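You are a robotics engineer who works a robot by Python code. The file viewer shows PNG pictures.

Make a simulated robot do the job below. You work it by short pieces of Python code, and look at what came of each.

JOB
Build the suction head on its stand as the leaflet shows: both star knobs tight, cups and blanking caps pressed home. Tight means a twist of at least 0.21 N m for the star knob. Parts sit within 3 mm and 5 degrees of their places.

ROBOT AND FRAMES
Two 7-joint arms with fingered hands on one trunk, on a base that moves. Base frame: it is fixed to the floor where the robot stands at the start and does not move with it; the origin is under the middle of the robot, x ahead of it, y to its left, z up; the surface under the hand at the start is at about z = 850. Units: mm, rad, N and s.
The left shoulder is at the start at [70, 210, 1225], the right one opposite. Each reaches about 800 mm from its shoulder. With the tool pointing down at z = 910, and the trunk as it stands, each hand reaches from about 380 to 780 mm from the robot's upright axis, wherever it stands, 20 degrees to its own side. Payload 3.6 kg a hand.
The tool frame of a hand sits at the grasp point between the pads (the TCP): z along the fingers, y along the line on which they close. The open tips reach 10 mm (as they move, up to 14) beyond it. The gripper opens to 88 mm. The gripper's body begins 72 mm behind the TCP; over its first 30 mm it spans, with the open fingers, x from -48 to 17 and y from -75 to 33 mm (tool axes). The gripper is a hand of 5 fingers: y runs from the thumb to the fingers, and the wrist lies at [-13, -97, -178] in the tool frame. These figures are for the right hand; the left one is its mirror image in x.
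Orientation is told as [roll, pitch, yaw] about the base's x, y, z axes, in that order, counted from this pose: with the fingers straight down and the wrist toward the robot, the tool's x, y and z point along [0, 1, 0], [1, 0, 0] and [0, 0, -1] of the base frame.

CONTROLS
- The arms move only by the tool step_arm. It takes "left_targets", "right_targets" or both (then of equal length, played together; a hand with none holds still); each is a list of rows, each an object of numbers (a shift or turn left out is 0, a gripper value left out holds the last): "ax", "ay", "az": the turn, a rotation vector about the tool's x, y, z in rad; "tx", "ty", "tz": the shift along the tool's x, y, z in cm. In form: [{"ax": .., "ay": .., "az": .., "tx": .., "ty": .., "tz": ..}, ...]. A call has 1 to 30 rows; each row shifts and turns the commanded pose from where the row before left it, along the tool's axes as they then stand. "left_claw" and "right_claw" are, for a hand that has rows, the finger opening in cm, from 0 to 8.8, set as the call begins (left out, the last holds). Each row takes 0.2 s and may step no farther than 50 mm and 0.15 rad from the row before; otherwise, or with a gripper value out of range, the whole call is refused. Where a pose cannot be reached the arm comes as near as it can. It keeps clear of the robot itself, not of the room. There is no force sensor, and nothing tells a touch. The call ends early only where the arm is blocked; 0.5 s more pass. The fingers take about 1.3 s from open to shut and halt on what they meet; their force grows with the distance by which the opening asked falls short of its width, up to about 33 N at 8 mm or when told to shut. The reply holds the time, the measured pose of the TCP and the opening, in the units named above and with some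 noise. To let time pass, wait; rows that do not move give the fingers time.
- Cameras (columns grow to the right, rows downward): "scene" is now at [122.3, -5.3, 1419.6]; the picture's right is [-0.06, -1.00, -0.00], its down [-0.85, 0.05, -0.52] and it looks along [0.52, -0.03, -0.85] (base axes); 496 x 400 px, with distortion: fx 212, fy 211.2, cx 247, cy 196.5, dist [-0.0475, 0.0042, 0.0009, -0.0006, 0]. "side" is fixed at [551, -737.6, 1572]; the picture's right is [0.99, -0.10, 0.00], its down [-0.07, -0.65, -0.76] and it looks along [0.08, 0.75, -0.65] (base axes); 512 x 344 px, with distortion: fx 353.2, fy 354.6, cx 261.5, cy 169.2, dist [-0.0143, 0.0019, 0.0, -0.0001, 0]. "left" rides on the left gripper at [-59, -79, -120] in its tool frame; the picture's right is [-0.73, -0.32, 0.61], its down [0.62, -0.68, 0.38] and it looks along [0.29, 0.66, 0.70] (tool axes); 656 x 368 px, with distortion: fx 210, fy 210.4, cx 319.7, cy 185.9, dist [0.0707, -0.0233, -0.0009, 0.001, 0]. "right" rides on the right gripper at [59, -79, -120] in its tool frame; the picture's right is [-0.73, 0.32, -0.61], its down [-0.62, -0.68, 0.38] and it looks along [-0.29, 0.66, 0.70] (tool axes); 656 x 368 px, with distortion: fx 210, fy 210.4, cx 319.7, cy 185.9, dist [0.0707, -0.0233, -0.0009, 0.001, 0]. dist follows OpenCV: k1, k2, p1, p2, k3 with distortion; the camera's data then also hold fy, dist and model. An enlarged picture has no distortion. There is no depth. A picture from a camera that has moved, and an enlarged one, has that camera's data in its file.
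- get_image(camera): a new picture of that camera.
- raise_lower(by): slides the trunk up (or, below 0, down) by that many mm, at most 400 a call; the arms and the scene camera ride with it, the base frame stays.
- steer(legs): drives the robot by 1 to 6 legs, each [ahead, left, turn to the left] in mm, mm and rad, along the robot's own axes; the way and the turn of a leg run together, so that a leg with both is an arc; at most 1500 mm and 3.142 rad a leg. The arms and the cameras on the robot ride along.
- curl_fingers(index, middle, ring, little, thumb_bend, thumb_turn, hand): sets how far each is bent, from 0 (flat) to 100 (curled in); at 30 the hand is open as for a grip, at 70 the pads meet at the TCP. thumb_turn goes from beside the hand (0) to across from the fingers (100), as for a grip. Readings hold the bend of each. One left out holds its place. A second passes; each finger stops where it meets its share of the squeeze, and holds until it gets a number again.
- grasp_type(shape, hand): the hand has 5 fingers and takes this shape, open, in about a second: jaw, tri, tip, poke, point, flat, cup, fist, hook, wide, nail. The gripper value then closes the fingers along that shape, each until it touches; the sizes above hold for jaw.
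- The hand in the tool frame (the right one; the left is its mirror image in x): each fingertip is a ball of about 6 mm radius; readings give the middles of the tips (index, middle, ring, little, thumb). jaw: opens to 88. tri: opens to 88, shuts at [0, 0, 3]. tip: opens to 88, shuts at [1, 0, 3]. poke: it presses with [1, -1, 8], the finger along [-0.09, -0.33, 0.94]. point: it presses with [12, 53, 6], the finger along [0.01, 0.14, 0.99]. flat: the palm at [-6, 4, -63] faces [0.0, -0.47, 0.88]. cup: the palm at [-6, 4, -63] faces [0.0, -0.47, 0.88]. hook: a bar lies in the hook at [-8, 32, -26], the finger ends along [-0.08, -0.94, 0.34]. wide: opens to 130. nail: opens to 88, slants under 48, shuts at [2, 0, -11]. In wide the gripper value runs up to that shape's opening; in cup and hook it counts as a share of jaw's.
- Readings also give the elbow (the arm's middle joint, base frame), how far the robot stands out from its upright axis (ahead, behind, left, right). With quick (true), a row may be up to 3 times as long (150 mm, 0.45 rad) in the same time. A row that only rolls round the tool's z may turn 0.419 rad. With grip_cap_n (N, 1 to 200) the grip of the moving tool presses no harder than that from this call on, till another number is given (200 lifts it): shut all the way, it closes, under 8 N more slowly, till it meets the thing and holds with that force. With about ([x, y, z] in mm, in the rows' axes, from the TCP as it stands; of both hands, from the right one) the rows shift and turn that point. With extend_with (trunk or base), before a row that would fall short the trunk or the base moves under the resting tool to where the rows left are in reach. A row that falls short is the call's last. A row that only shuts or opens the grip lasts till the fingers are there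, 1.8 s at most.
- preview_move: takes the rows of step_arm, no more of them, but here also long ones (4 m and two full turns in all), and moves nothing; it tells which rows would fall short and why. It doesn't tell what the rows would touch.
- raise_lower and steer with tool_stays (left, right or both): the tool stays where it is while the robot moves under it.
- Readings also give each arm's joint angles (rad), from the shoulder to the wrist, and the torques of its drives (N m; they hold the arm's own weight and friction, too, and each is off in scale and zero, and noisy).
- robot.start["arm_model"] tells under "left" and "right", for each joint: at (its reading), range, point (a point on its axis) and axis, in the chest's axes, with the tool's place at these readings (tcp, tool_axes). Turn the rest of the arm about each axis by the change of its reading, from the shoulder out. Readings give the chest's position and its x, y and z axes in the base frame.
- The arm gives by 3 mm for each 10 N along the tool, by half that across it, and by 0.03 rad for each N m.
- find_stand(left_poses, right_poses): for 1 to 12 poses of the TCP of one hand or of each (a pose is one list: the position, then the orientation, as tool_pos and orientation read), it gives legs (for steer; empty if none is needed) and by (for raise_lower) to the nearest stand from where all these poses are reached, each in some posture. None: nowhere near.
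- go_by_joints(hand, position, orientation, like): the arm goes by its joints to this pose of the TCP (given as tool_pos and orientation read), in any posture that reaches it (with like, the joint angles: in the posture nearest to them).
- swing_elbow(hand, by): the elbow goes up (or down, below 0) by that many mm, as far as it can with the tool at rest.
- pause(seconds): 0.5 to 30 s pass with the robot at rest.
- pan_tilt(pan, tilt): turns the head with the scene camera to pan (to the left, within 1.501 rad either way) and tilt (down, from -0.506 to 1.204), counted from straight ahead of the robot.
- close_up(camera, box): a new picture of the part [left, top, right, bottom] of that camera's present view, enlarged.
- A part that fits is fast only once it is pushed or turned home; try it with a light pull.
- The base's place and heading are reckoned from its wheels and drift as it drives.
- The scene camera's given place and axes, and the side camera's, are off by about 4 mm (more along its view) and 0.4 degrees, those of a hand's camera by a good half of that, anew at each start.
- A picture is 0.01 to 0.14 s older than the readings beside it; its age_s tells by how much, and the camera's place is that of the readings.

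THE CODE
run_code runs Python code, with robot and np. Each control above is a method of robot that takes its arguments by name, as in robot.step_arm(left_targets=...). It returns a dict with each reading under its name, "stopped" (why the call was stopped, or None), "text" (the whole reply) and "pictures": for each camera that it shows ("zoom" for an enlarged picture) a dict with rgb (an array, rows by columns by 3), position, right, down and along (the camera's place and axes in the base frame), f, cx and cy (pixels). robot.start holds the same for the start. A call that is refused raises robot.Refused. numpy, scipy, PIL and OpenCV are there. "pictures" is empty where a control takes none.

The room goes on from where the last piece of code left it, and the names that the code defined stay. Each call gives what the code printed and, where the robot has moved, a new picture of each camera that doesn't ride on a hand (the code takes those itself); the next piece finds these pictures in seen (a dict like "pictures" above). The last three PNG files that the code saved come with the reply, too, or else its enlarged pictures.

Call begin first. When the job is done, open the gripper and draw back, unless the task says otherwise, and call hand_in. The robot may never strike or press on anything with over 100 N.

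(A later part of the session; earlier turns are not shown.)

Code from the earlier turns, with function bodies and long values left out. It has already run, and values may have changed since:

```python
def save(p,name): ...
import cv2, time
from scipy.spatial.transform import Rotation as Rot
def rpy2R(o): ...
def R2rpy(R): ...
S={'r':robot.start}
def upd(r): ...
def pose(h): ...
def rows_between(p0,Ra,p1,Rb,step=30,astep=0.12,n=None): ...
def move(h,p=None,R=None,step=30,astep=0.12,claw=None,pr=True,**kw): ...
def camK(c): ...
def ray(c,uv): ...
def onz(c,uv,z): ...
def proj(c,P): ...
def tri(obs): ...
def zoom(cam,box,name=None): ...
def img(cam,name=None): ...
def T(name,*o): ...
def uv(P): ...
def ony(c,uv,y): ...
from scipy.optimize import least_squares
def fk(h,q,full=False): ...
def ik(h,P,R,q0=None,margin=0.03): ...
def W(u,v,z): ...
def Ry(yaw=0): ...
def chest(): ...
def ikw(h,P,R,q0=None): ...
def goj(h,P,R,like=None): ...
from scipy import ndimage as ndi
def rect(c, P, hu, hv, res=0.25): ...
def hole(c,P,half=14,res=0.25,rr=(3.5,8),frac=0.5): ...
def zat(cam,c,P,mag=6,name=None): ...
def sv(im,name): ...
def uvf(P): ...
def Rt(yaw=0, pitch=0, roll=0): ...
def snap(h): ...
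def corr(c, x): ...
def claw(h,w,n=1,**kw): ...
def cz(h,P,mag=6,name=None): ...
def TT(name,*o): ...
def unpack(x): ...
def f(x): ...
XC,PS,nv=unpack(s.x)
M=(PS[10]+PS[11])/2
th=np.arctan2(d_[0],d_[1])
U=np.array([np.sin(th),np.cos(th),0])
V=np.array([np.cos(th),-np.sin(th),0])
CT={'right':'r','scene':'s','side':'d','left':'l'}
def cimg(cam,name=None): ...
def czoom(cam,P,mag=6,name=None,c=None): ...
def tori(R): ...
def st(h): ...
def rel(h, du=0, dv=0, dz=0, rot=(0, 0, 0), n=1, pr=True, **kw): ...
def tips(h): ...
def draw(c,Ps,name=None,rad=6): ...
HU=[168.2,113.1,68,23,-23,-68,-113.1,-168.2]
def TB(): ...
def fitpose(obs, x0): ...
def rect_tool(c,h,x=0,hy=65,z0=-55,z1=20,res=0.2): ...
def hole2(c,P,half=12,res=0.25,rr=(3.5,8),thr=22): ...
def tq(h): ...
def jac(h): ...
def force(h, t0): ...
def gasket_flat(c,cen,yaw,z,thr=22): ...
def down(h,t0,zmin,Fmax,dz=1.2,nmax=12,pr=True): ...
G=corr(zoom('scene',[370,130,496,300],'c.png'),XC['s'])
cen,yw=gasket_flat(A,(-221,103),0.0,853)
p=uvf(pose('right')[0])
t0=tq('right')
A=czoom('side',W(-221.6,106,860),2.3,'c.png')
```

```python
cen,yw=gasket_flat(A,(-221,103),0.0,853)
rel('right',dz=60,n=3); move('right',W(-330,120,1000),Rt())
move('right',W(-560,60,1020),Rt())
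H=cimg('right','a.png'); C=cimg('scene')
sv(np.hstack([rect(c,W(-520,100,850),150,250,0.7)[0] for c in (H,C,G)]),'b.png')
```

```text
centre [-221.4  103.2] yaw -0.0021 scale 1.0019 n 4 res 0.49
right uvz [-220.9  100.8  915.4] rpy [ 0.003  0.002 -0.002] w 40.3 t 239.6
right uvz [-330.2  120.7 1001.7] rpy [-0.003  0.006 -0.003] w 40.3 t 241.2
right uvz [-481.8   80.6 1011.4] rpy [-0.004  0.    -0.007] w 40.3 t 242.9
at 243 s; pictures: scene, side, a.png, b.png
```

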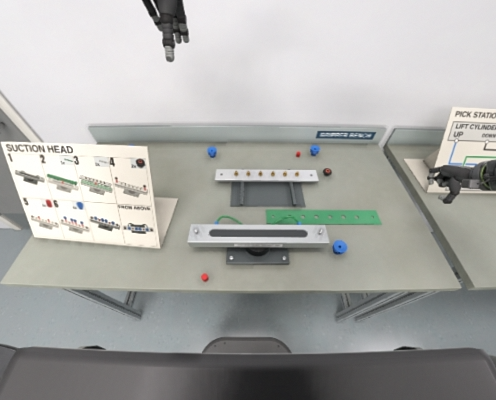

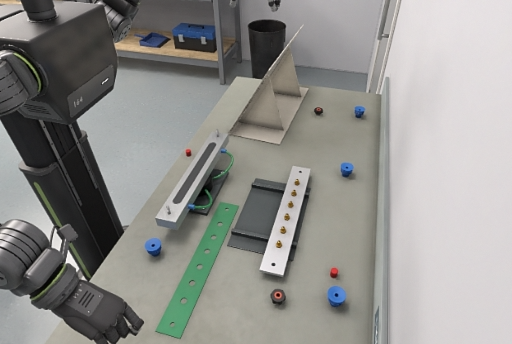

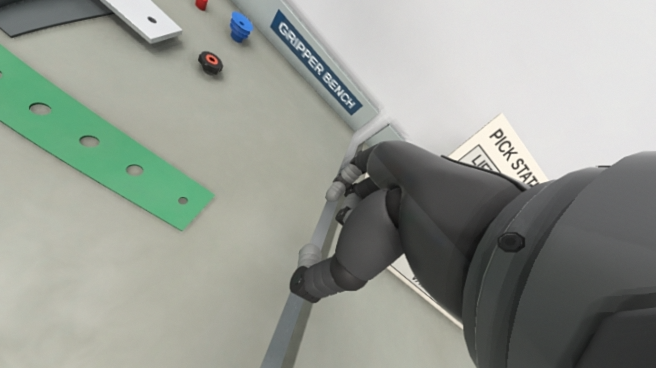

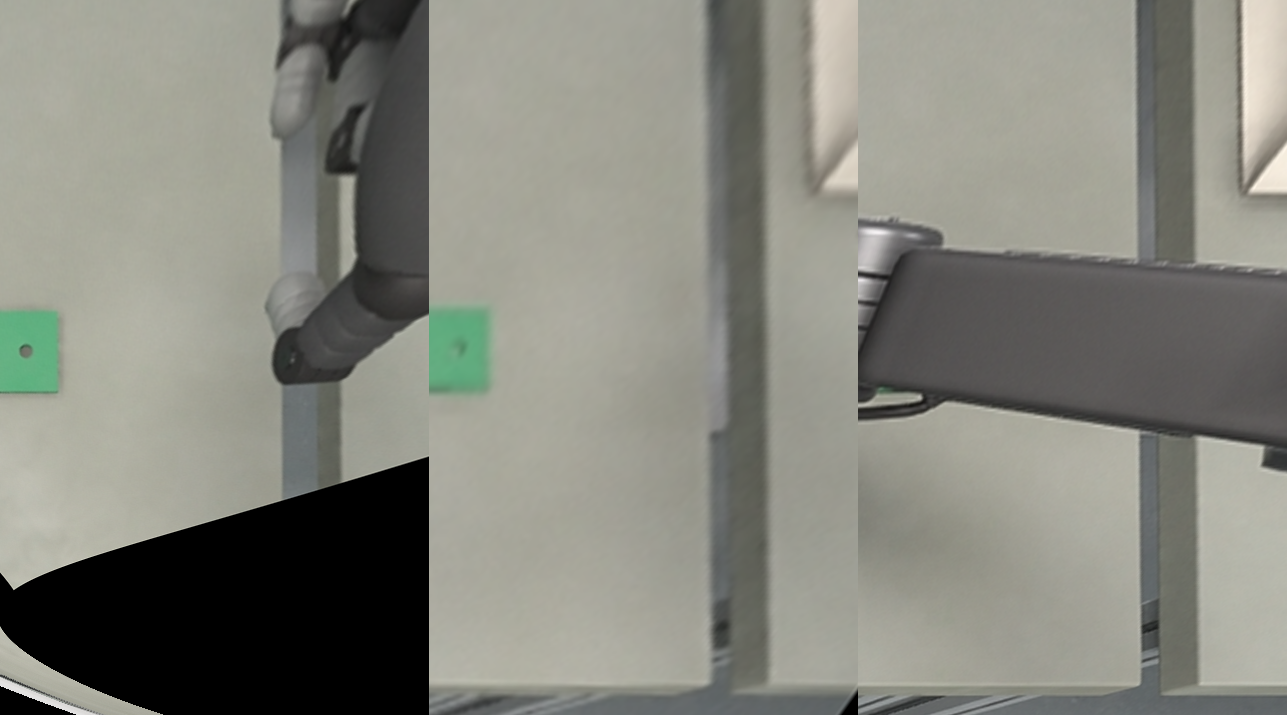

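```python
print(S['r']['text'])
for P in [W(-587,100,860),W(-587,20,860),W(-587,-30,860),W(-700,20,860),W(-587,20,960),W(-640,20,860)]:
    for q0 in (S['r']['right_joint angles'],[1.55,0.36,-2.065,1.484,-2.304,0.916,-1.588]):
        q,e=ikw('right',P,Rt(),q0); print(uvf(P).round(0),q,round(e,1))
```

```text
time_s: 242.9
left_tool_pos: [621.7, 127.4, 1329.4]
left_orientation: [0.002, 0.002, -0.367]
left_width: 87.5
left_shape: jaw
left_bend: [30.0, 30.0, 30.0, 30.0, 30.0, 97.0]
left_fingertips: [[-5.3, 49.3, 2.3], [8.9, 50.1, 3.1], [23.5, 50.3, -0.3], [36.3, 47.8, -15.8], [-0.3, -49.8, 0.4]]
left_joint angles: [2.552, 0.511, -2.066, 1.539, 1.887, -1.267, 0.906]
left_joint torques: [9.94, -2.22, 2.94, -3.31, -0.64, 0.19, 0.13]
left_elbow: [417.2, 437.6, 1454.8]
right_tool_pos: [347.8, -444.6, 1011.4]
right_orientation: [-0.004, 0.0, -0.377]
right_width: 40.3
right_shape: nail
right_bend: [60.0, 93.0, 95.0, 96.0, 39.0, 100.0]
right_fingertips: [[1.1, 25.6, -11.5], [-7.6, -2.6, -38.5], [-20.0, -6.1, -47.2], [-29.7, -6.6, -51.8], [0.8, -26.1, -12.6]]
right_joint angles: [1.791, 1.573, -1.908, 1.658, -1.67, 0.81, -3.007]
right_joint torques: [5.66, -2.56, 6.99, 0.63, -0.14, -0.38, 0.05]
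right_elbow: [-17.7, -310.9, 1224.5]
right hand out of reach, approached as far as the arm can: row 6 (row 6: joint 7 at its end (1 is at the shoulder); short by 22.0 mm and 0.017 rad)
right joints allow a turn about the tool's z of: [1.396, 0.0]
trunk travel left (down, up): [-761.0, 179.0]
robot x, y, heading: [77.5, 209.1, -0.368]
stands out: [604.0, 267.0, 414.0, 586.0]
chest position: [76.5, 206.3, 1229.0]
chest axes: [[0.9334, -0.3588, -0.0024], [0.3588, 0.9334, 0.0011], [0.0018, -0.0019, 1.0]]
head pan, tilt: [0.002, 0.899]
[-587.  100.  860.] [ 1.619  1.304 -2.353  1.251 -1.571  0.198 -2.972] 59.1
[-587.  100.  860.] [ 1.619  1.304 -2.353  1.251 -1.571  0.198 -2.972] 59.1
[-587.   20.  860.] [ 1.835  1.524 -2.536  1.439 -1.717  0.209 -2.972] 49.5
[-587.   20.  860.] [ 1.835  1.524 -2.536  1.439 -1.717  0.209 -2.972] 49.5
[-587.  -30.  860.] [-0.828  1.905 -0.376  1.333 -2.311 -0.388 -2.036] 0.0
[-587.  -30.  860.] [-0.822  1.901 -0.375  1.333 -2.325 -0.384 -2.028] 0.0
[-700.   20.  860.] [ 1.722  1.464 -2.536  1.223 -1.682  0.08  -2.972] 108.7
[-700.   20.  860.] [ 1.722  1.464 -2.536  1.223 -1.682  0.08  -2.972] 108.7
[-587.   20.  960.] [ 0.096  1.818 -0.704  1.629 -1.57   0.299 -2.972] 54.4
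[-587.   20.  960.] [ 0.097  1.818 -0.704  1.629 -1.57   0.299 -2.972] 54.4
[-640.   20.  860.] [ 1.787  1.497 -2.536  1.339 -1.704  0.151 -2.972] 77.0
[-640.   20.  860.] [ 1.787  1.497 -2.536  1.339 -1.704  0.151 -2.972] 77.0
at 243 s; pictures: none, as the robot has not moved
```

```python
CMD={}
def sync(h): CMD[h]=pose(h)
def send(h,rows,**kw):
    while rows:
        part=rows[:30]; rows=rows[30:]
        r=upd(robot.step_arm(**{h+'_targets':part},**kw))
        short=[l for l in r['text'].split('\n') if 'out of reach' in l or 'short' in l or 'blocked' in l]
        if r['stopped'] or short:
            print('!!',short); sync(h); return r,False
    return r,True
def move(h,p=None,R=None,step=30,astep=0.12,n=None,pr=True,gain=0.3,claw=None,**kw):
    if h not in CMD: sync(h)
    p0,Ra=CMD[h]; p1=p0 if p is None else np.array(p,float); Rb=Ra if R is None else R
    if claw is not None: kw[h+'_claw']=claw/10
    r,ok=send(h,rows_between(p0,Ra,p1,Rb,step,astep,n),**kw)
    if ok:
        pm,Rm=pose(h); CMD[h]=(p1+gain*(pm-p1),Rot.from_rotvec(gain*Rot.from_matrix(Rm@Rb.T).as_rotvec()).as_matrix()@Rb)
    if pr: st(h)
    return ok
def rel(h,du=0,dv=0,dz=0,rot=(0,0,0),n=1,pr=True,**kw):
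    if h not in CMD: sync(h)
    p0,Ra=CMD[h]; rv=rot[0]*V+rot[1]*U+np.array([0,0,rot[2]])
    return move(h,p0+du*U+dv*V+np.array([0,0,dz]),Rot.from_rotvec(rv).as_matrix()@Ra,n=n,pr=pr,gain=0,**kw)
def goj(h,P,R,like=None):
    a=dict(hand=h,position=[float(x) for x in P],orientation=[float(x) for x in R2rpy(R)])
    if like is not None: a['like']=[float(x) for x in like]
    r=upd(robot.go_by_joints(**a)); CMD[h]=(np.array(P,float),R); st(h); print(r[h+'_joint angles'],uvf(r[h+'_elbow']).round(0)); return r
for px,z in [((245,337),300),((245,337),150),((330,320),0),((410,305),0),((140,318),0),((405,347),200),((95,346),200)]: print(px,z,uvf(onz(C,px,z)).round(0))
print(uvf([77.5,209.1,0]))
D=cimg('side'); print([uvf(onz(D,(69,292),z)).round(0) for z in (100,200,300)])
zoom('scene',[180,270,496,370],'a.png');
```

```text
(245, 337) 300 [  38. -196.  300.]
(245, 337) 150 [  40. -185.  150.]
(330, 320) 0 [-470.  -86.    0.]
(410, 305) 0 [-1006.   -11.     0.]
(140, 318) 0 [680. -88.   0.]
(405, 347) 200 [-752. -240.  200.]
(95, 346) 200 [ 779. -247.  200.]
[  29.734 -408.01     0.   ]
[array([ -85., -708.,  100.]), array([-125., -634.,  200.]), array([-165., -561.,  300.])]
at 243 s; pictures: a.png
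```

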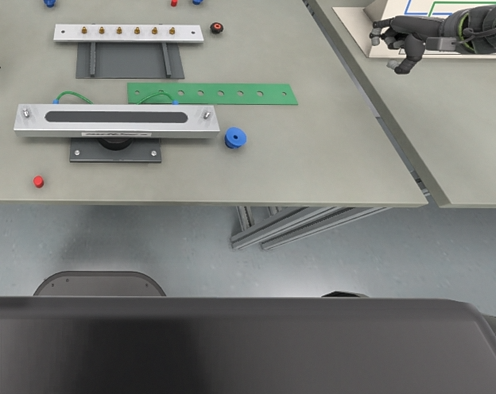

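```python
sync('right'); move('right',W(-250,100,1060),Rt())
upd(robot.grasp_type(shape='poke',hand='right'))
r=upd(robot.steer(legs=[[0,-330,0]])); print(r['robot x, y, heading'],uvf(r['robot x, y, heading'][:2]+[0])); CMD.clear(); st('right'); st('left')
move('right',W(-370,110,1000),Rt())
H=cimg('right','a.png'); C=czoom('scene',W(-221,103,853),3,'b.png')
gasket_flat(H,(-221,103),0.0,853); gasket_flat(C,(-221,103),0.0,853)
```

```text
right uvz [-248.3   96.2 1062.4] rpy [-0.002  0.     0.   ] w 40.3 t 245.1
[-47.5, -104.5, -0.362] [-307.847 -411.008    0.   ]
right uvz [-579.5  101.6 1061.9] rpy [-0.001 -0.004  0.003] w 0.0 t 249.7
left uvz [-181.3  130.8 1329.2] rpy [0.001 0.001 0.007] w 87.5 t 249.7
right uvz [-369.6  108.7 1001.4] rpy [-0.001 -0.004  0.003] w 0.0 t 252.0
centre [-224.5  104.1] yaw -0.0029 scale 0.9995 n 6 res 0.11
centre [-224.   103.9] yaw -0.0028 scale 1.0013 n 8 res 0.11
at 252 s; pictures: scene, side, a.png, b.png
```

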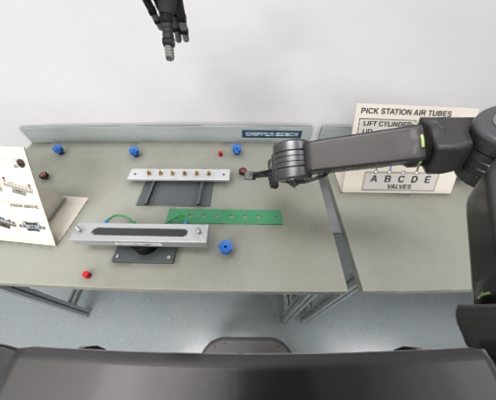

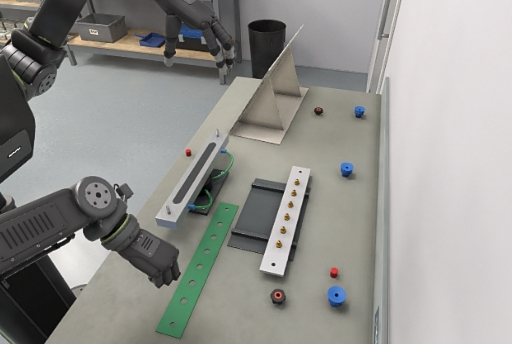

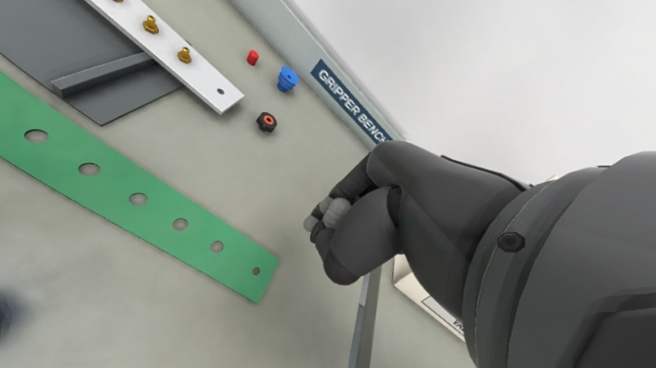

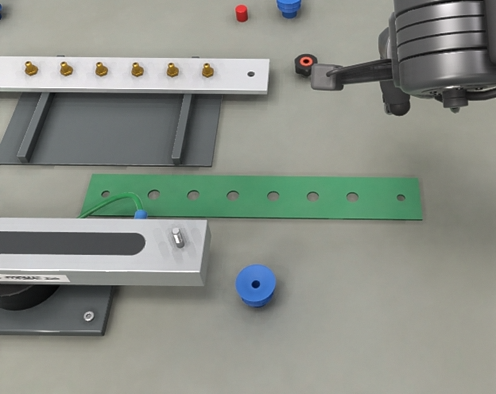

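```python
M0=M.copy(); th0=th
def setframe(du,dv,dyaw=0,at=(0,0)):
    # the point that should read `at` reads at+(du,dv); things appear turned by dyaw
    global M,th,U,V
    Pa=W(at[0]+du,at[1]+dv,0); th=th-dyaw; U=np.array([np.sin(th),np.cos(th),0]); V=np.array([np.cos(th),-np.sin(th),0]); M=Pa-at[0]*U-at[1]*V
def fixcam(cam,c):
    c=corr(c,XC[CT[cam]])
    if cam=='side':
        Rz=Rot.from_rotvec([0,0,th0-th]).as_matrix()
        c['position']=M+Rz@(c['position']-M0)
        for k in ('right','down','along'): c[k]=Rz@c[k]
    return c
def cimg(cam,name=None): return fixcam(cam,img(cam,name))
def czoom(cam,P,mag=6,name=None,c=None):
    if c is None: c=cimg(cam)
    return fixcam(cam,zat(cam,c,P,mag,name))
setframe(-2.9,0.8,-0.0007,(-221.4,103.2))
gasket_flat(czoom('side',W(-221,103,853),2.3),(-221,103),0.0,853); gasket_flat(H,(-221,103),0.0,853)
for u_ in (-540,-635):
    move('right',W(u_,60,900),Rt()); move('right',W(u_,60,866),Rt(),step=8); rel('right',dz=-2,n=2); t0=tq('right')
    down('right',t0,853,3.5); rel('right',dz=40,n=3)
```

```text
centre [-221.2  103.3] yaw -0.0016 scale 1.0021 n 8 res 0.37
centre [-221.6  103.3] yaw -0.0021 scale 0.9996 n 6 res 0.11
right uvz [-539.2   58.1  901.8] rpy [ 0.002  0.006 -0.002] w 0.0 t 254.0
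right uvz [-537.8   59.2  865.5] rpy [ 0.002  0.006 -0.002] w 0.0 t 255.3
right uvz [-539.8   58.8  864.9] rpy [ 0.002  0.006 -0.002] w 0.0 t 256.2
    [-538.9   59.8  864.3] [ 0.002  0.006 -0.002] F [-0.5 -0.7  1.4] w 0.0
    [-540.    59.8  861.7] [ 0.002  0.006 -0.002] F [-0.   2.3 -2.3] w 0.0
    [-540.4   60.6  860.3] [ 0.002  0.006 -0.002] F [-0.8 -0.9  1.7] w 0.0
    [-539.8   59.2  861.2] [ 0.002  0.006 -0.003] F [-0.1  0.5 -0.3] w 0.0
    [-540.4   60.4  859.6] [ 0.002  0.006 -0.003] F [-0.2 -0.5  2. ] w 0.0
    [-540.5   60.7  859.4] [ 0.002  0.006 -0.003] F [-0.3 -0.1  5.2] w 0.0
right uvz [-540.7   61.   896.9] rpy [ 0.001  0.007 -0.004] w 0.0 t 261.2
right uvz [-635.5   62.   902. ] rpy [ 0.005 -0.002 -0.001] w 0.0 t 262.6
right uvz [-635.4   60.2  865. ] rpy [ 0.005  0.    -0.001] w 0.0 t 264.0
right uvz [-633.8   60.3  863.8] rpy [ 0.005 -0.002 -0.003] w 0.0 t 264.8
    [-635.5   60.3  861.9] [ 0.005 -0.002 -0.003] F [-0.1  0.4 -0.8] w 0.0
    [-635.4   59.9  861.3] [ 0.005 -0.002 -0.003] F [-0.2 -1.1  0.8] w 0.0
    [-635.3   59.8  861.2] [ 0.005 -0.002 -0.003] F [ 0.2  0.4 -0.7] w 0.0
    [-637.    60.1  859.4] [ 0.005 -0.002 -0.003] F [0.2 0.2 1.2] w 0.0
    [-636.9   60.   859.4] [ 0.005 -0.002 -0.003] F [-0.5  0.4  1.8] w 0.0
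    [-634.4   59.5  857.8] [ 0.005 -0.002 -0.003] F [-0.8  1.3  2.9] w 0.0
    [-634.3   60.   857.5] [ 0.005 -0.004 -0.003] F [-1.7 -0.3  8.3] w 0.0
right uvz [-636.4   60.2  895.8] rpy [ 0.005 -0.002 -0.003] w 0.0 t 270.2
at 270 s; pictures: scene, side, 473_zoom.png
```

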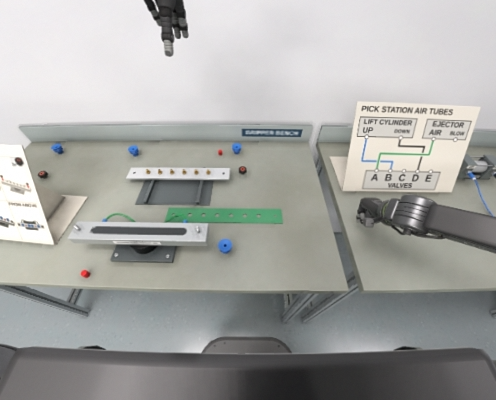

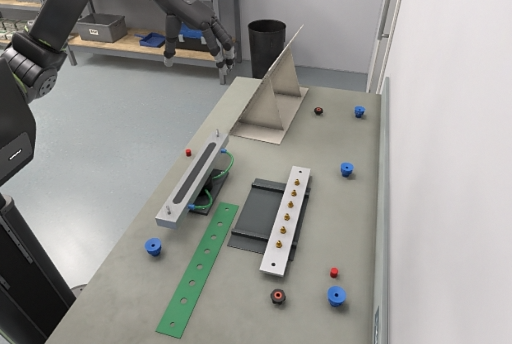

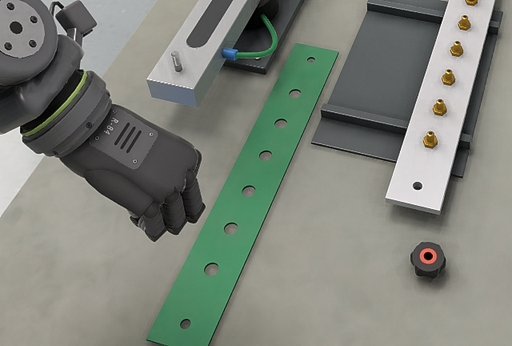

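```python
def drag(hp,du,dv):
    move('right',W(hp[0]-1.5,hp[1],905),Rt(),pr=False); move('right',W(hp[0]-1.5,hp[1],865),Rt(),step=8); rel('right',dz=-2,n=2,pr=False); t0=tq('right')
    F=down('right',t0,855,4,pr=False); print(F); st('right')
    rel('right',dz=F[2]*0.3-0.2,n=1,pr=False)
    rel('right',du=du,dv=dv,n=int(np.hypot(du,dv)/8)+1); print(force('right',t0))
    rel('right',du=2,dz=6,n=2,pr=False); rel('right',dz=60,n=3,pr=False)
drag((-334.5,103.0),-220,-15)
H=cimg('right','a.png'); C=czoom('scene',W(-440,95,853),3,'b.png')
gasket_flat(H,(-436,93),-0.04,853); cen,yw=gasket_flat(C,(-436,93),-0.04,853)
```

```text
right uvz [-336.6  102.9  864.8] rpy [ 0.     0.001 -0.003] w 0.0 t 275.1
[-1.3  1.1  5.4]
right uvz [-336.6  105.   859.3] rpy [ 0.001 -0.001 -0.003] w 0.0 t 279.1
right uvz [-558.9   88.8  859.9] rpy [ 0.001  0.001 -0.003] w 0.0 t 285.7
[-0.3  0.9  5.8]
centre [-440.3   96.2] yaw -0.0374 scale 1.002 n 6 res 0.18
centre [-441.2   95.9] yaw -0.0391 scale 0.999 n 8 res 0.19
at 288 s; pictures: scene, side, a.png, b.png
```

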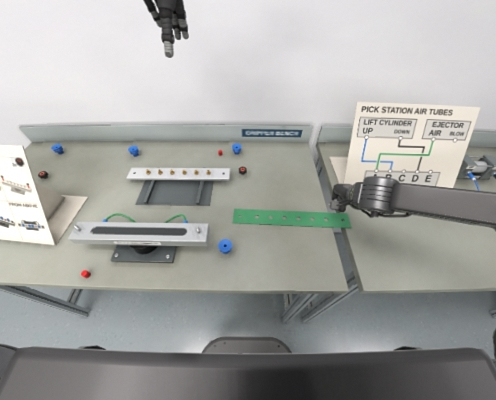

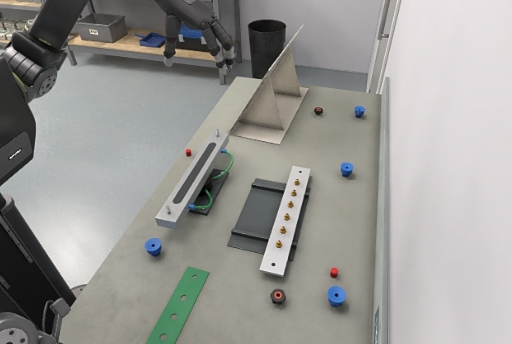

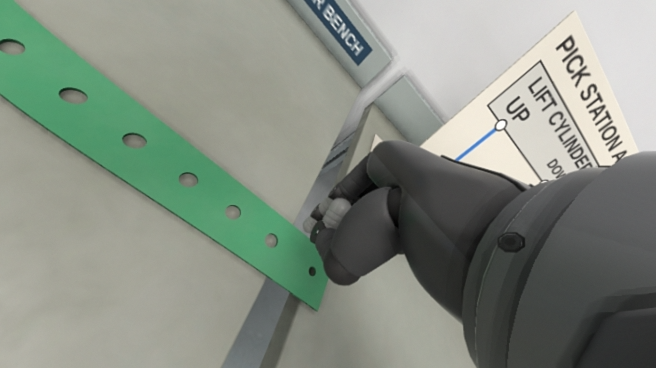

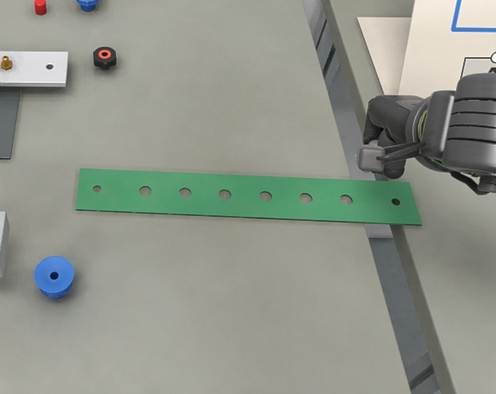

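```python
drag((cen[0]+23,cen[1]-23*np.sin(yw)),-149,-6)
move('right',W(-640,100,980),Rt())
H=cimg('right','a.png'); C=czoom('scene',W(-585,95,853),3,'b.png')
cen,yw=gasket_flat(H,(-585,91),-0.04,853); gasket_flat(C,(-585,91),-0.04,853)
sv(np.vstack([rect(c,W(-585,91,850),200,60,0.5)[0] for c in (H,C)]),'c.png')
```

```text
right uvz [-421.    98.4  863.3] rpy [-0.004  0.004  0.004] w 0.0 t 290.8
[0.3 1.4 4.8]
right uvz [-420.    98.2  858.7] rpy [-0.001  0.002  0.007] w 0.0 t 295.4
right uvz [-568.2   92.8  858.3] rpy [-0.001  0.002  0.009] w 0.0 t 300.3
[1.3 0.1 6.4]
right uvz [-640.7  101.7  980.2] rpy [-0.001 -0.004  0.006] w 0.0 t 304.2
centre [-587.1   92. ] yaw -0.0818 scale 1.0017 n 8 res 0.21
centre [-586.8   90.8] yaw -0.0813 scale 0.9976 n 8 res 0.12
at 304 s; pictures: scene, side, a.png, b.png, c.png
```

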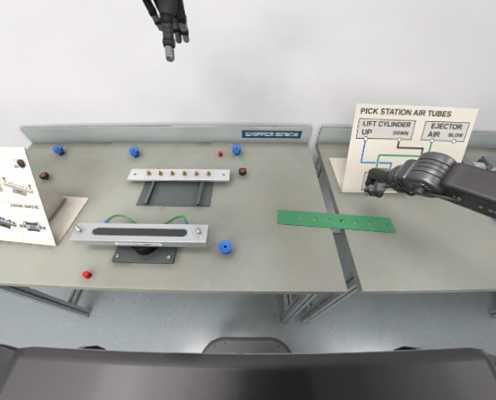

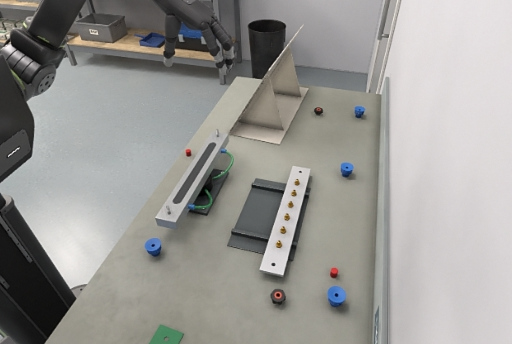

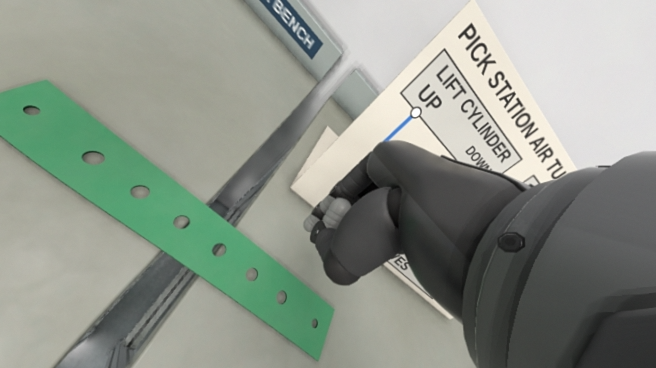

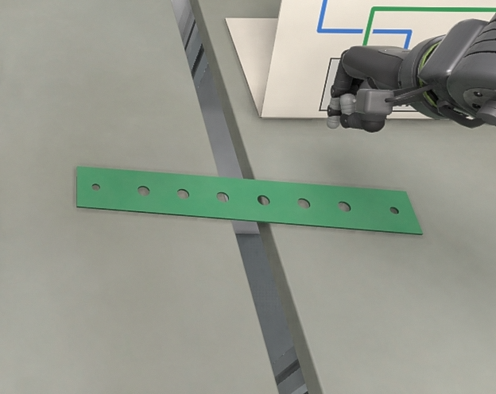

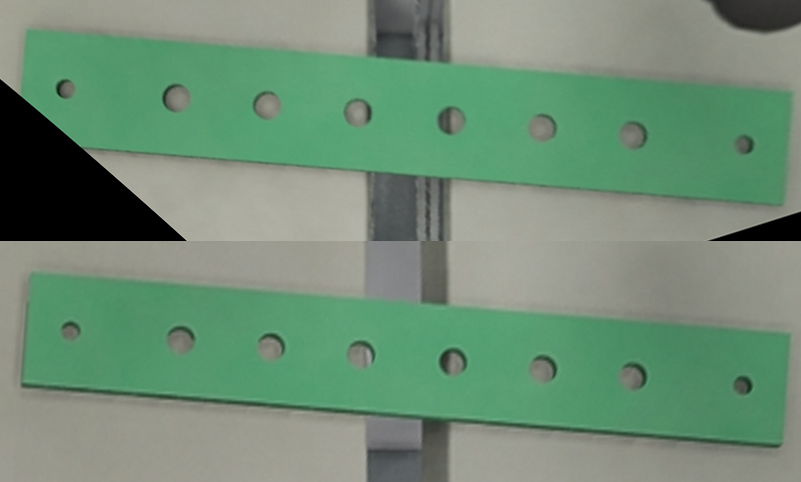

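```python
cen=np.array([-587.0,91.6]); yw=-0.0815
move('right',W(cen[0],cen[1],930),Rt(yw))
upd(robot.grasp_type(shape='tip',hand='right')); claw('right',63,n=5)
move('right',W(cen[0],cen[1],870),Rt(yw),step=10); move('right',W(cen[0],cen[1],862),Rt(yw),step=4); t0=tq('right')
move('right',W(cen[0],cen[1],852.5),Rt(yw),step=2); print(force('right',t0),[uvf(t).round(1) for t in tips('right')[[0,4]]])
draw(czoom('right',W(*cen,853),3),tips('right')[[0,4]],'a.png');
```

```text
right uvz [-584.7   93.3  931.4] rpy [-0.001  0.001 -0.078] w 0.0 t 305.4
right w 62.5 [[-0.5, 34.8, 4.2], [-6.7, -3.5, -39.7], [-21.0, -6.0, -47.5], [-31.5, -7.4, -53.1], [0.4, -34.9, 3.1]] [43.0, 94.0, 96.0, 97.0, 42.0, 100.0]
right uvz [-587.1   92.1  870.7] rpy [ 0.     0.004 -0.084] w 65.6 t 313.4
right uvz [-585.1   91.9  863.4] rpy [-0.001  0.004 -0.084] w 65.6 t 314.4
right uvz [-586.1   91.3  853.1] rpy [-0.001  0.004 -0.084] w 65.6 t 315.8
[ 0.4  1.6 -1.9] [array([-589.3,  128.2,  850.1]), array([-582.9,   54. ,  850.3])]
at 316 s; pictures: scene, side, a.png
```

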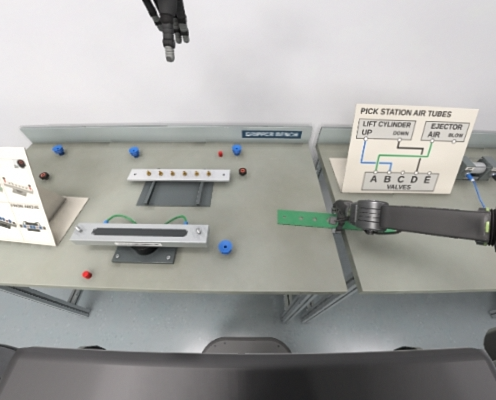

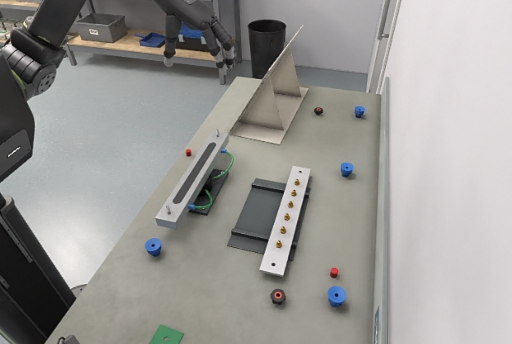

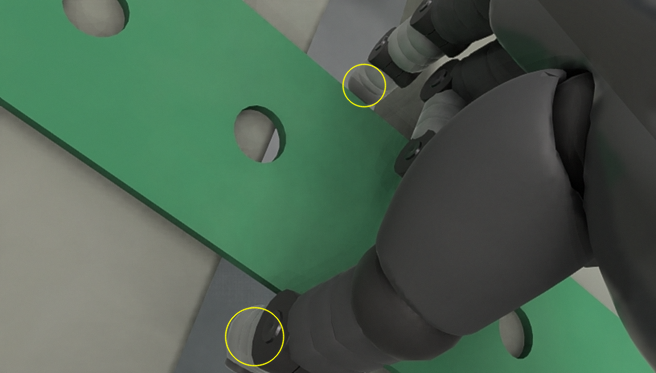

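```python
H=cimg('right'); c2,y2=gasket_flat(H,cen,yw,853); p=uvf(pose('right')[0]); print(p)
rel('right',du=np.clip(c2[0]-p[0],-2,2),dz=-0.7,n=2)
claw('right',46,n=8,grip_cap_n=8); st('right')
draw(czoom('right',W(*cen,853),3),tips('right')[[0,4]],'a.png')
rel('right',dz=8,n=5); print(np.array(S['r']['right_fingertips'])[[0,4]])
draw(cimg('right'),tips('right')[[0,4]],'b.png'); C=czoom('scene',W(-585,95,853),3,'c.png')
```

```text
centre [-588.4   92.3] yaw -0.0797 scale 1.0095 n 6 res 0.19
[-586.08    91.322  853.1  ]
right uvz [-589.7   91.2  852.1] rpy [-0.001 -0.003 -0.085] w 65.6 t 316.9
right w 46.9 [[-0.4, 27.3, 3.0], [-6.8, -3.0, -46.4], [-20.5, -5.3, -52.8], [-30.8, -5.9, -57.7], [-0.6, -30.6, 2.6]] [50.0, 98.0, 100.0, 100.0, 47.0, 100.0]
right uvz [-589.7   91.3  851.8] rpy [-0.001 -0.005 -0.085] w 46.9 t 319.7
right uvz [-589.8   92.5  860.1] rpy [-0.001 -0.005 -0.085] w 45.9 t 321.3
[[ -0.4  27.3   3. ]
 [ -0.6 -30.6   2.6]]
at 321 s; pictures: scene, side, a.png, b.png, c.png
```

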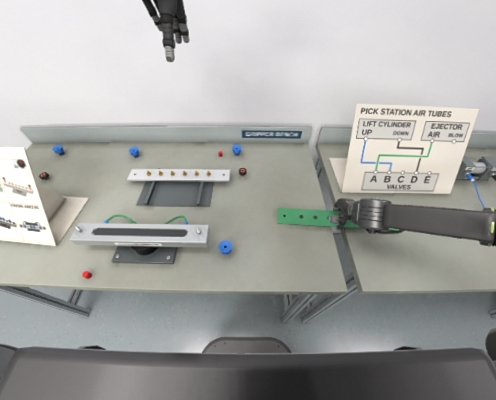

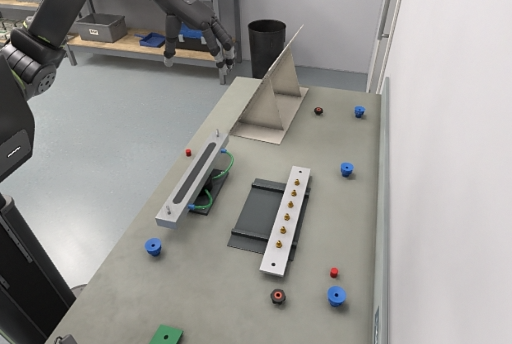

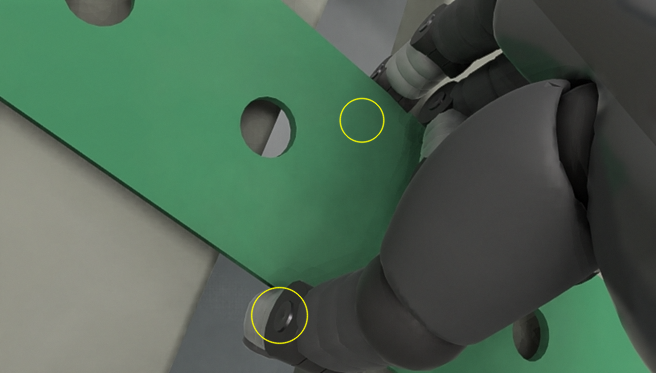

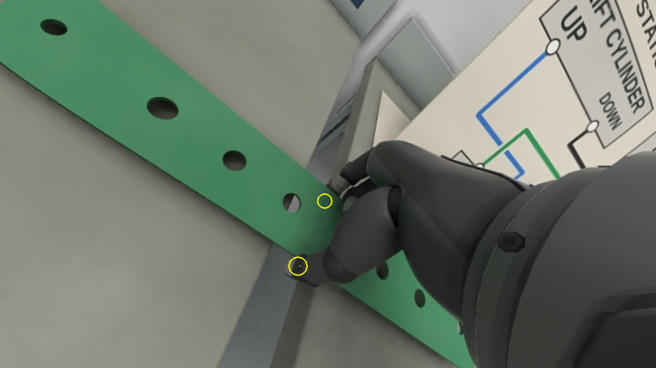

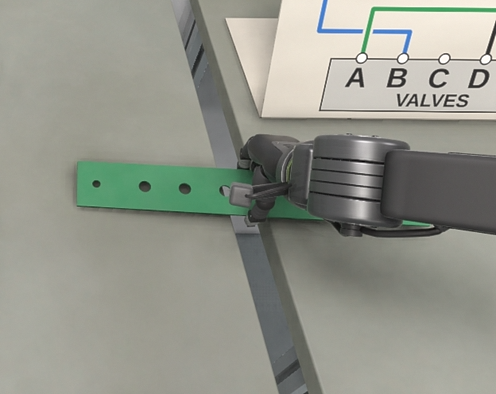

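```python
H=cimg('right')
x,PF=fitpose([(H,(HU[0],0,0),(54,27)),(H,(HU[1],0,0),(162,108)),(H,(HU[2],0,0),(234,160)),(H,(HU[3],0,0),(291,202)),(H,(HU[6],0,0),(420,298)),
 (C,(189,27.3,0),(79,161)),(C,(189,-27.3,0),(77,206)),(C,(HU[0],0,0),(96,184)),(C,(HU[1],0,0),(145,186)),(C,(HU[2],0,0),(184,188))],[-587,92,865,0,-0.2,-0.08])
for l in [(189,-27.3,-3),(189,27.3,-3),(-189,-27.3,-3),(-189,27.3,-3)]: print(l,uvf(PF(l)).round(1))
p,R=pose('right')
for l in [(0,-27.3,-3),(0,27.3,-3),(0,0,0)]: print(l,(R.T@(PF(l)-p)).round(1))
czoom('right',W(-590,125,875),6,'a.png');czoom('scene',W(-590,95,875),6,'b.png');
```

```text
pose [-586.475   92.514  866.442   -0.048   -0.281   -0.081] res [-1.1  1.2  0.1  0.5  0.   0.6  0.3  0.4  0.1 -0.1 -0.9 -1.3  0.1 -1.4 -0.3 -1.3 -0.8 -0.7  0.4 -0.7]
(189, -27.3, -3) [-396.8   82.4  847. ]
(189, 27.3, -3) [-400.3  134.7  862.1]
(-189, -27.3, -3) [-773.1   51.9  865. ]
(-189, 27.3, -3) [-776.6  104.3  880.1]
(0, -27.3, -3) [  2.7 -25.6   4. ]
(0, 27.3, -3) [  3.7  26.9 -10.9]
(0, 0, 0) [ 3.3 -0.2 -6.3]
at 321 s; pictures: a.png, b.png
```

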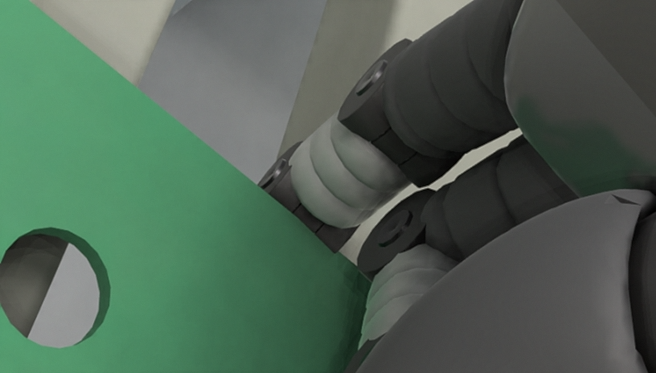

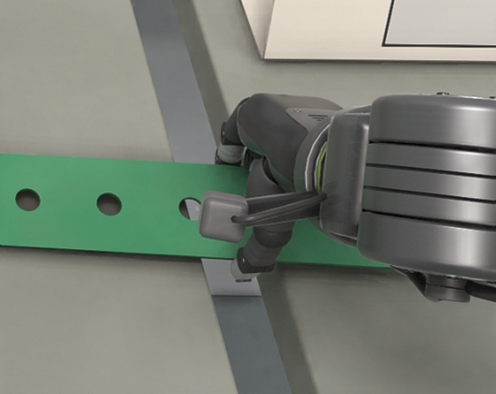

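```python
def autofit(cams,x0,thr=22,iters=2,pr=True,holes=None,rr_end=(3.8,5.8)):
    # refine a strip's pose by finding its holes in planes of the present estimate
    x=np.array(x0,float)
    def Rm_(x): return TB()@Rot.from_euler('yxz',[x[4],x[3],x[5]]).as_matrix()
    def P(x,l): return W(*x[:3])+Rm_(x)@np.array([l[1],l[0],l[2]])
    for it in range(iters):
        ob=[]
        Rr=Rm_(x)
        for c in cams:
            for du in (HU if holes is None else holes):
                Pc=P(x,(du,0,0)); px=proj(c,Pc); hh,ww=c['rgb'].shape[:2]
                if not(5<px[0]<ww-5 and 5<px[1]<hh-5): continue
                b=hole3(c,Pc,Rr[:,1],Rr[:,0],half=14 if it==0 else 10,thr=thr,rr=(5.8,8) if abs(du)<150 else rr_end)
                if b is not None: ob.append((c,du,proj(c,b),c['f']/np.linalg.norm(Pc-c['position'])))
        x00=x.copy()
        s=least_squares(lambda x:np.r_[np.ravel([(proj(c,P(x,(du,0,0)))-u_)/k for c,du,u_,k in ob]),(x[4]-x00[4])*10],x,x_scale=[1,1,1,.01,.01,.01],loss='soft_l1',f_scale=0.3); x=s.x
    if pr: print('pose',x.round(3),'n',[sum(o[0] is c for o in ob) for c in cams],'maxres',np.abs(s.fun).max().round(2))
    return x,(lambda l:P(x,l))
def rect3(c,P,a,b,hu,hv,res=0.25):
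    uu,vv=np.meshgrid(np.arange(hu,-hu-1e-6,-res),np.arange(hv,-hv-1e-6,-res)); X=np.array(P)+uu[...,None]*a+vv[...,None]*b
    K,d,Rm,t=camK(c); Xc=(X-t)@Rm.T
    x=Xc[...,0]/Xc[...,2];y=Xc[...,1]/Xc[...,2];r2=x*x+y*y; k=1+d[0]*r2+d[1]*r2**2
    xd=x*k+2*d[2]*x*y+d[3]*(r2+2*x*x); yd=y*k+d[2]*(r2+2*y*y)+2*d[3]*x*y
    return cv2.remap(np.asarray(c['rgb']).astype(np.uint8),(K[0,0]*xd+K[0,2]).astype(np.float32),(K[1,1]*yd+K[1,2]).astype(np.float32),cv2.INTER_CUBIC),X
def hole3(c,P,a,b,half=12,res=0.25,rr=(3.5,8),thr=22):
    im,X=rect3(c,P,a,b,half,half,res); f=cv2.GaussianBlur(im.astype(np.float32),(0,0),1)
    bg=np.median(np.r_[f[0],f[-1],f[:,0],f[:,-1]],axis=0); m=np.linalg.norm(f-bg,axis=2)>thr
    lab,n=ndi.label(ndi.binary_closing(m,iterations=2)); best=None
    for i in range(1,n+1):
        mm=ndi.binary_fill_holes(lab==i); rad=np.sqrt(mm.sum()/np.pi)*res
        if rr[0]<rad<rr[1] and not(mm[2].any() or mm[-3].any() or mm[:,2].any() or mm[:,-3].any()):
            cen=X[mm].mean(0); ev=np.linalg.eigvalsh(np.cov(np.argwhere(mm).T))
            if ev[0]/ev[1]>0.65 and (best is None or np.linalg.norm(cen-P)<np.linalg.norm(best-P)): best=cen
    return best
x1,_=autofit([H,C],x)
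rel('right',dz=15,n=6)
H=cimg('right','a.png'); C=czoom('scene',W(-585,95,870),3,'b.png')
x2,PF=autofit([H,C],x1+[0,0,15,-0.03,0,0])
```

```text
pose [-586.585   92.664  866.287   -0.043   -0.281   -0.081] n [5, 3] maxres 1.3
right uvz [-589.    90.9  875. ] rpy [-0.001 -0.005 -0.085] w 45.9 t 323.1
pose [-585.794   91.377  881.753   -0.118   -0.281   -0.1  ] n [4, 3] maxres 0.47
at 323 s; pictures: scene, side, a.png, b.png
```

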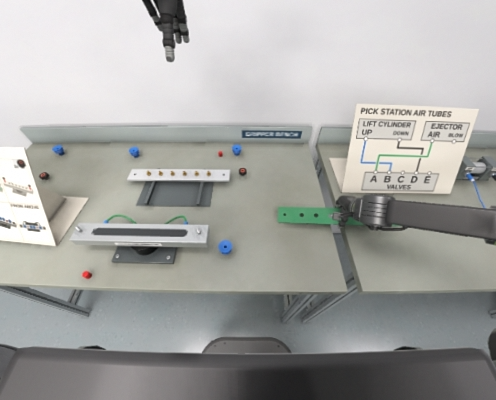

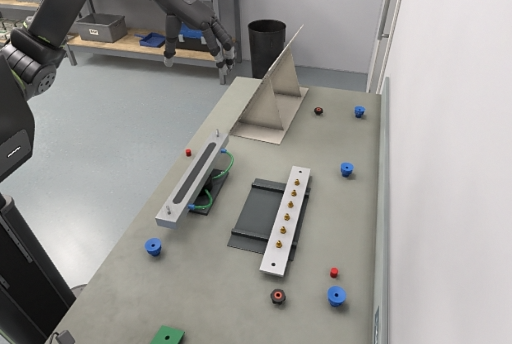

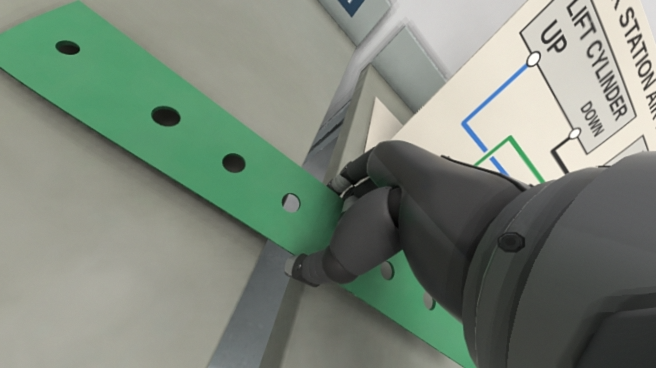

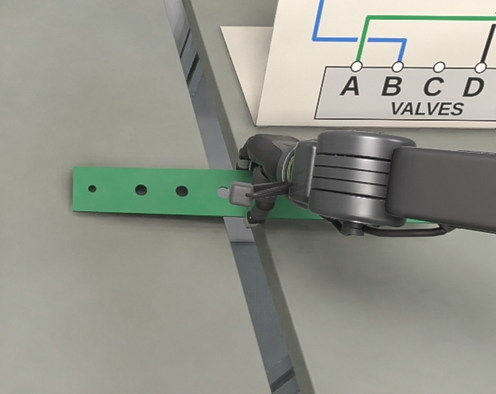

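```python
rel('right',dz=-11,n=5)
xg=x2+[0,0,-11,0.06,0,0.015]
for b in (90,84):
    r=upd(robot.curl_fingers(little=b,hand='right')); print(b,r['right_bend'],r['right_width'],r['right_fingertips'])
    H=cimg('right','a.png'); C=czoom('scene',W(-585,95,870),3,'b.png'); xg,PF=autofit([H,C],xg)
```

```text
right uvz [-588.8   91.7  863.6] rpy [-0.001 -0.005 -0.085] w 46.4 t 324.5
90 [50.0, 96.0, 97.0, 97.0, 48.0, 100.0] 44.4 [[-0.2, 27.3, 3.0], [-7.6, -2.0, -44.2], [-20.8, -5.8, -50.9], [-28.8, -6.9, -52.8], [-0.5, -30.8, 2.7]]
pose [-586.953   92.604  868.535   -0.061   -0.281   -0.081] n [4, 3] maxres 0.43
84 [50.0, 96.0, 97.0, 94.0, 48.0, 100.0] 44.4 [[-0.2, 27.3, 3.0], [-7.6, -2.0, -44.2], [-20.8, -5.8, -50.9], [-30.4, -6.6, -48.7], [-0.5, -30.8, 2.7]]
pose [-586.969   92.544  868.591   -0.061   -0.281   -0.081] n [4, 3] maxres 0.49
at 326 s; pictures: scene, side, a.png, b.png
```

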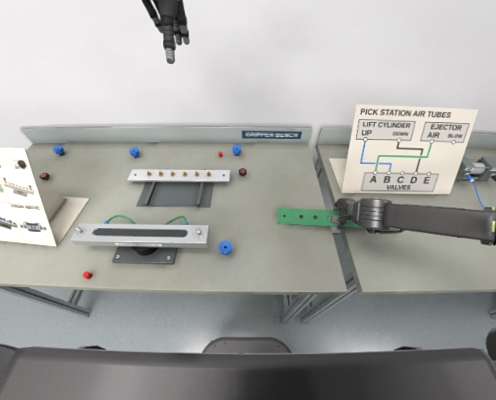

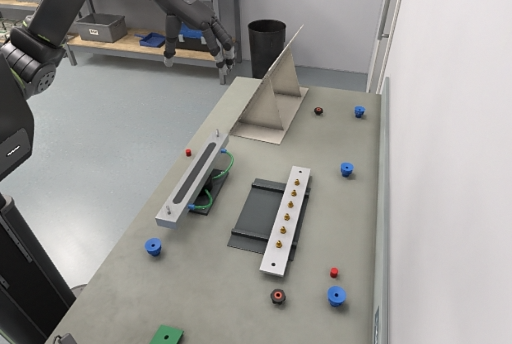

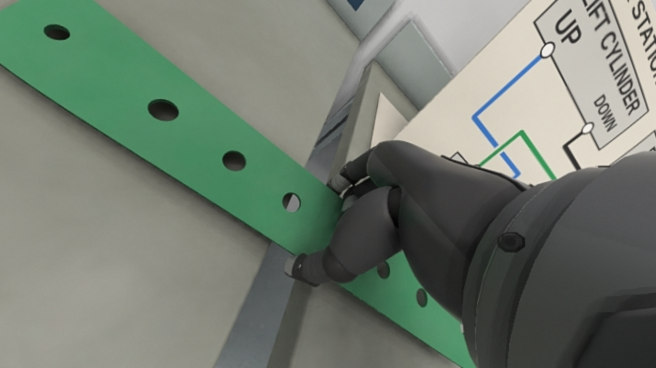

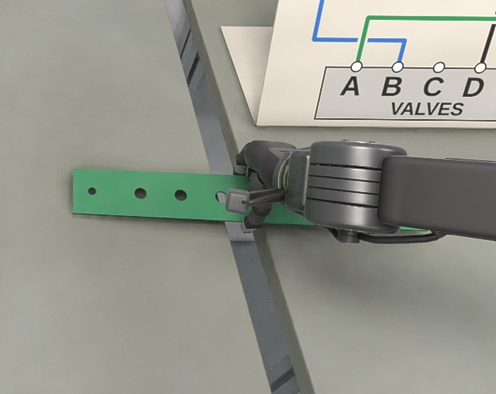

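```python
r=upd(robot.pause(seconds=2)); print(r['right_bend'],r['right_fingertips'][3])
for b in (80,77):
    r=upd(robot.curl_fingers(little=b,hand='right')); r=upd(robot.pause(seconds=1.5)); print(b,r['right_bend'],r['right_width'],r['right_fingertips'])
    H=cimg('right','a.png'); C=czoom('scene',W(-585,95,870),3,'b.png'); xg,PF=autofit([H,C],xg)
    if xg[3]>-0.045: break
```

```text
[50.0, 96.0, 97.0, 94.0, 48.0, 100.0] [-30.4, -6.6, -48.7]
80 [50.0, 96.0, 97.0, 91.0, 48.0, 100.0] 44.4 [[-0.2, 27.3, 3.0], [-7.6, -2.0, -44.2], [-20.8, -5.8, -50.9], [-28.8, -7.4, -45.4], [-0.5, -30.8, 2.7]]
pose [-586.973   92.564  868.528   -0.06    -0.281   -0.081] n [4, 3] maxres 0.47
77 [50.0, 96.0, 97.0, 89.0, 48.0, 100.0] 44.4 [[-0.2, 27.3, 3.0], [-7.6, -2.0, -44.2], [-20.8, -5.8, -50.9], [-30.1, -7.5, -41.5], [-0.5, -30.8, 2.7]]
pose [-586.978   92.574  868.533   -0.06    -0.281   -0.081] n [4, 3] maxres 0.46
at 333 s; pictures: scene, side, a.png, b.png
```

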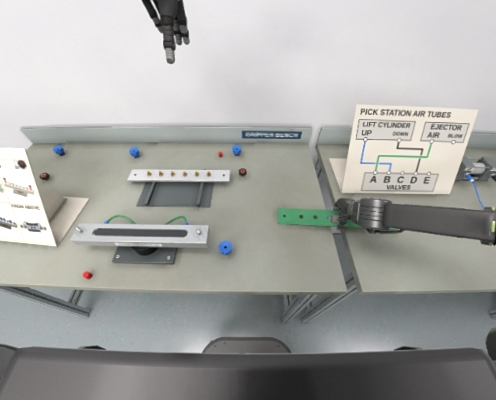

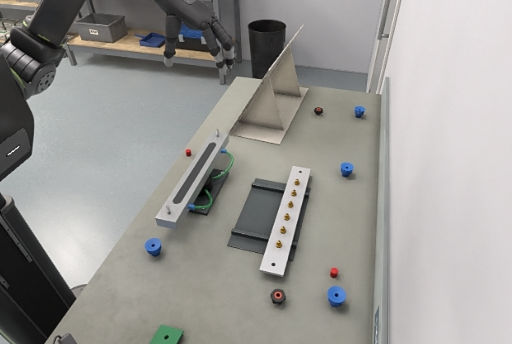

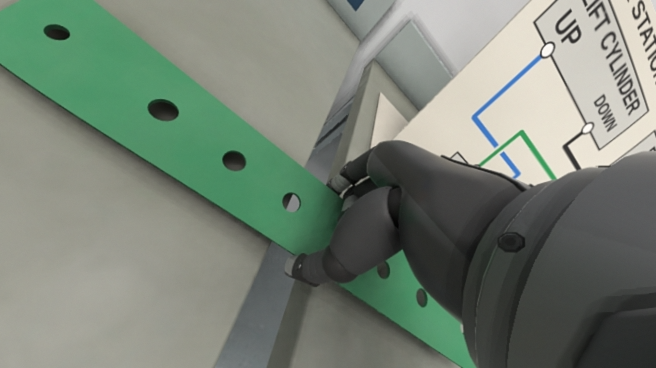

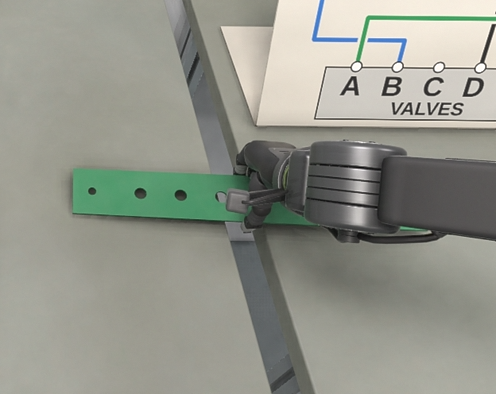

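```python
for b in (72,68,65,63,61,59,57,55):
    r=upd(robot.curl_fingers(little=b,hand='right')); r=upd(robot.pause(seconds=0.5)); print(b,r['right_bend'],r['right_width'],np.array(r['right_fingertips'])[[0,3,4]].ravel())
    H=cimg('right','a.png'); C=czoom('scene',W(-585,95,870),3,'b.png'); xg,PF=autofit([H,C],xg)
    if xg[3]>-0.05: break
```

```text
72 [50.0, 96.0, 97.0, 86.0, 48.0, 100.0] 44.4 [ -0.2  27.3   3.  -29.6  -6.3 -37.4  -0.5 -30.8   2.7]
pose [-586.976   92.567  868.563   -0.06    -0.281   -0.081] n [4, 3] maxres 0.42
68 [50.0, 96.0, 97.0, 83.0, 48.0, 100.0] 44.4 [ -0.2  27.3   3.  -30.5  -4.  -32.6  -0.5 -30.8   2.7]
pose [-586.975   92.561  868.551   -0.06    -0.281   -0.081] n [4, 3] maxres 0.45
65 [50.0, 96.0, 98.0, 80.0, 48.0, 100.0] 44.4 [ -0.2  27.3   3.  -31.6  -1.7 -27.4  -0.5 -30.8   2.7]
pose [-586.974   92.586  868.522   -0.06    -0.281   -0.081] n [4, 3] maxres 0.48
63 [50.0, 96.0, 98.0, 78.0, 48.0, 100.0] 44.4 [ -0.2  27.3   3.  -33.5   1.1 -25.4  -0.5 -30.8   2.7]
pose [-586.979   92.581  868.528   -0.06    -0.281   -0.081] n [4, 3] maxres 0.44
61 [50.0, 96.0, 98.0, 75.0, 48.0, 100.0] 44.4 [ -0.2  27.3   3.  -32.6   3.9 -22.4  -0.5 -30.8   2.7]
pose [-586.966   92.56   868.573   -0.061   -0.281   -0.081] n [4, 3] maxres 0.46
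59 [50.0, 96.0, 98.0, 73.0, 48.0, 100.0] 44.4 [ -0.2  27.3   3.  -33.4   7.  -18.5  -0.5 -30.8   2.7]
pose [-586.966   92.565  868.548   -0.06    -0.281   -0.081] n [4, 3] maxres 0.5
57 [50.0, 96.0, 98.0, 70.0, 48.0, 100.0] 44.4 [ -0.2  27.3   3.  -33.5  11.9 -15.7  -0.5 -30.8   2.7]
pose [-587.007   92.402  868.634   -0.049   -0.281   -0.08 ] n [5, 3] maxres 0.52
at 343 s; pictures: scene, side, a.png, b.png
```

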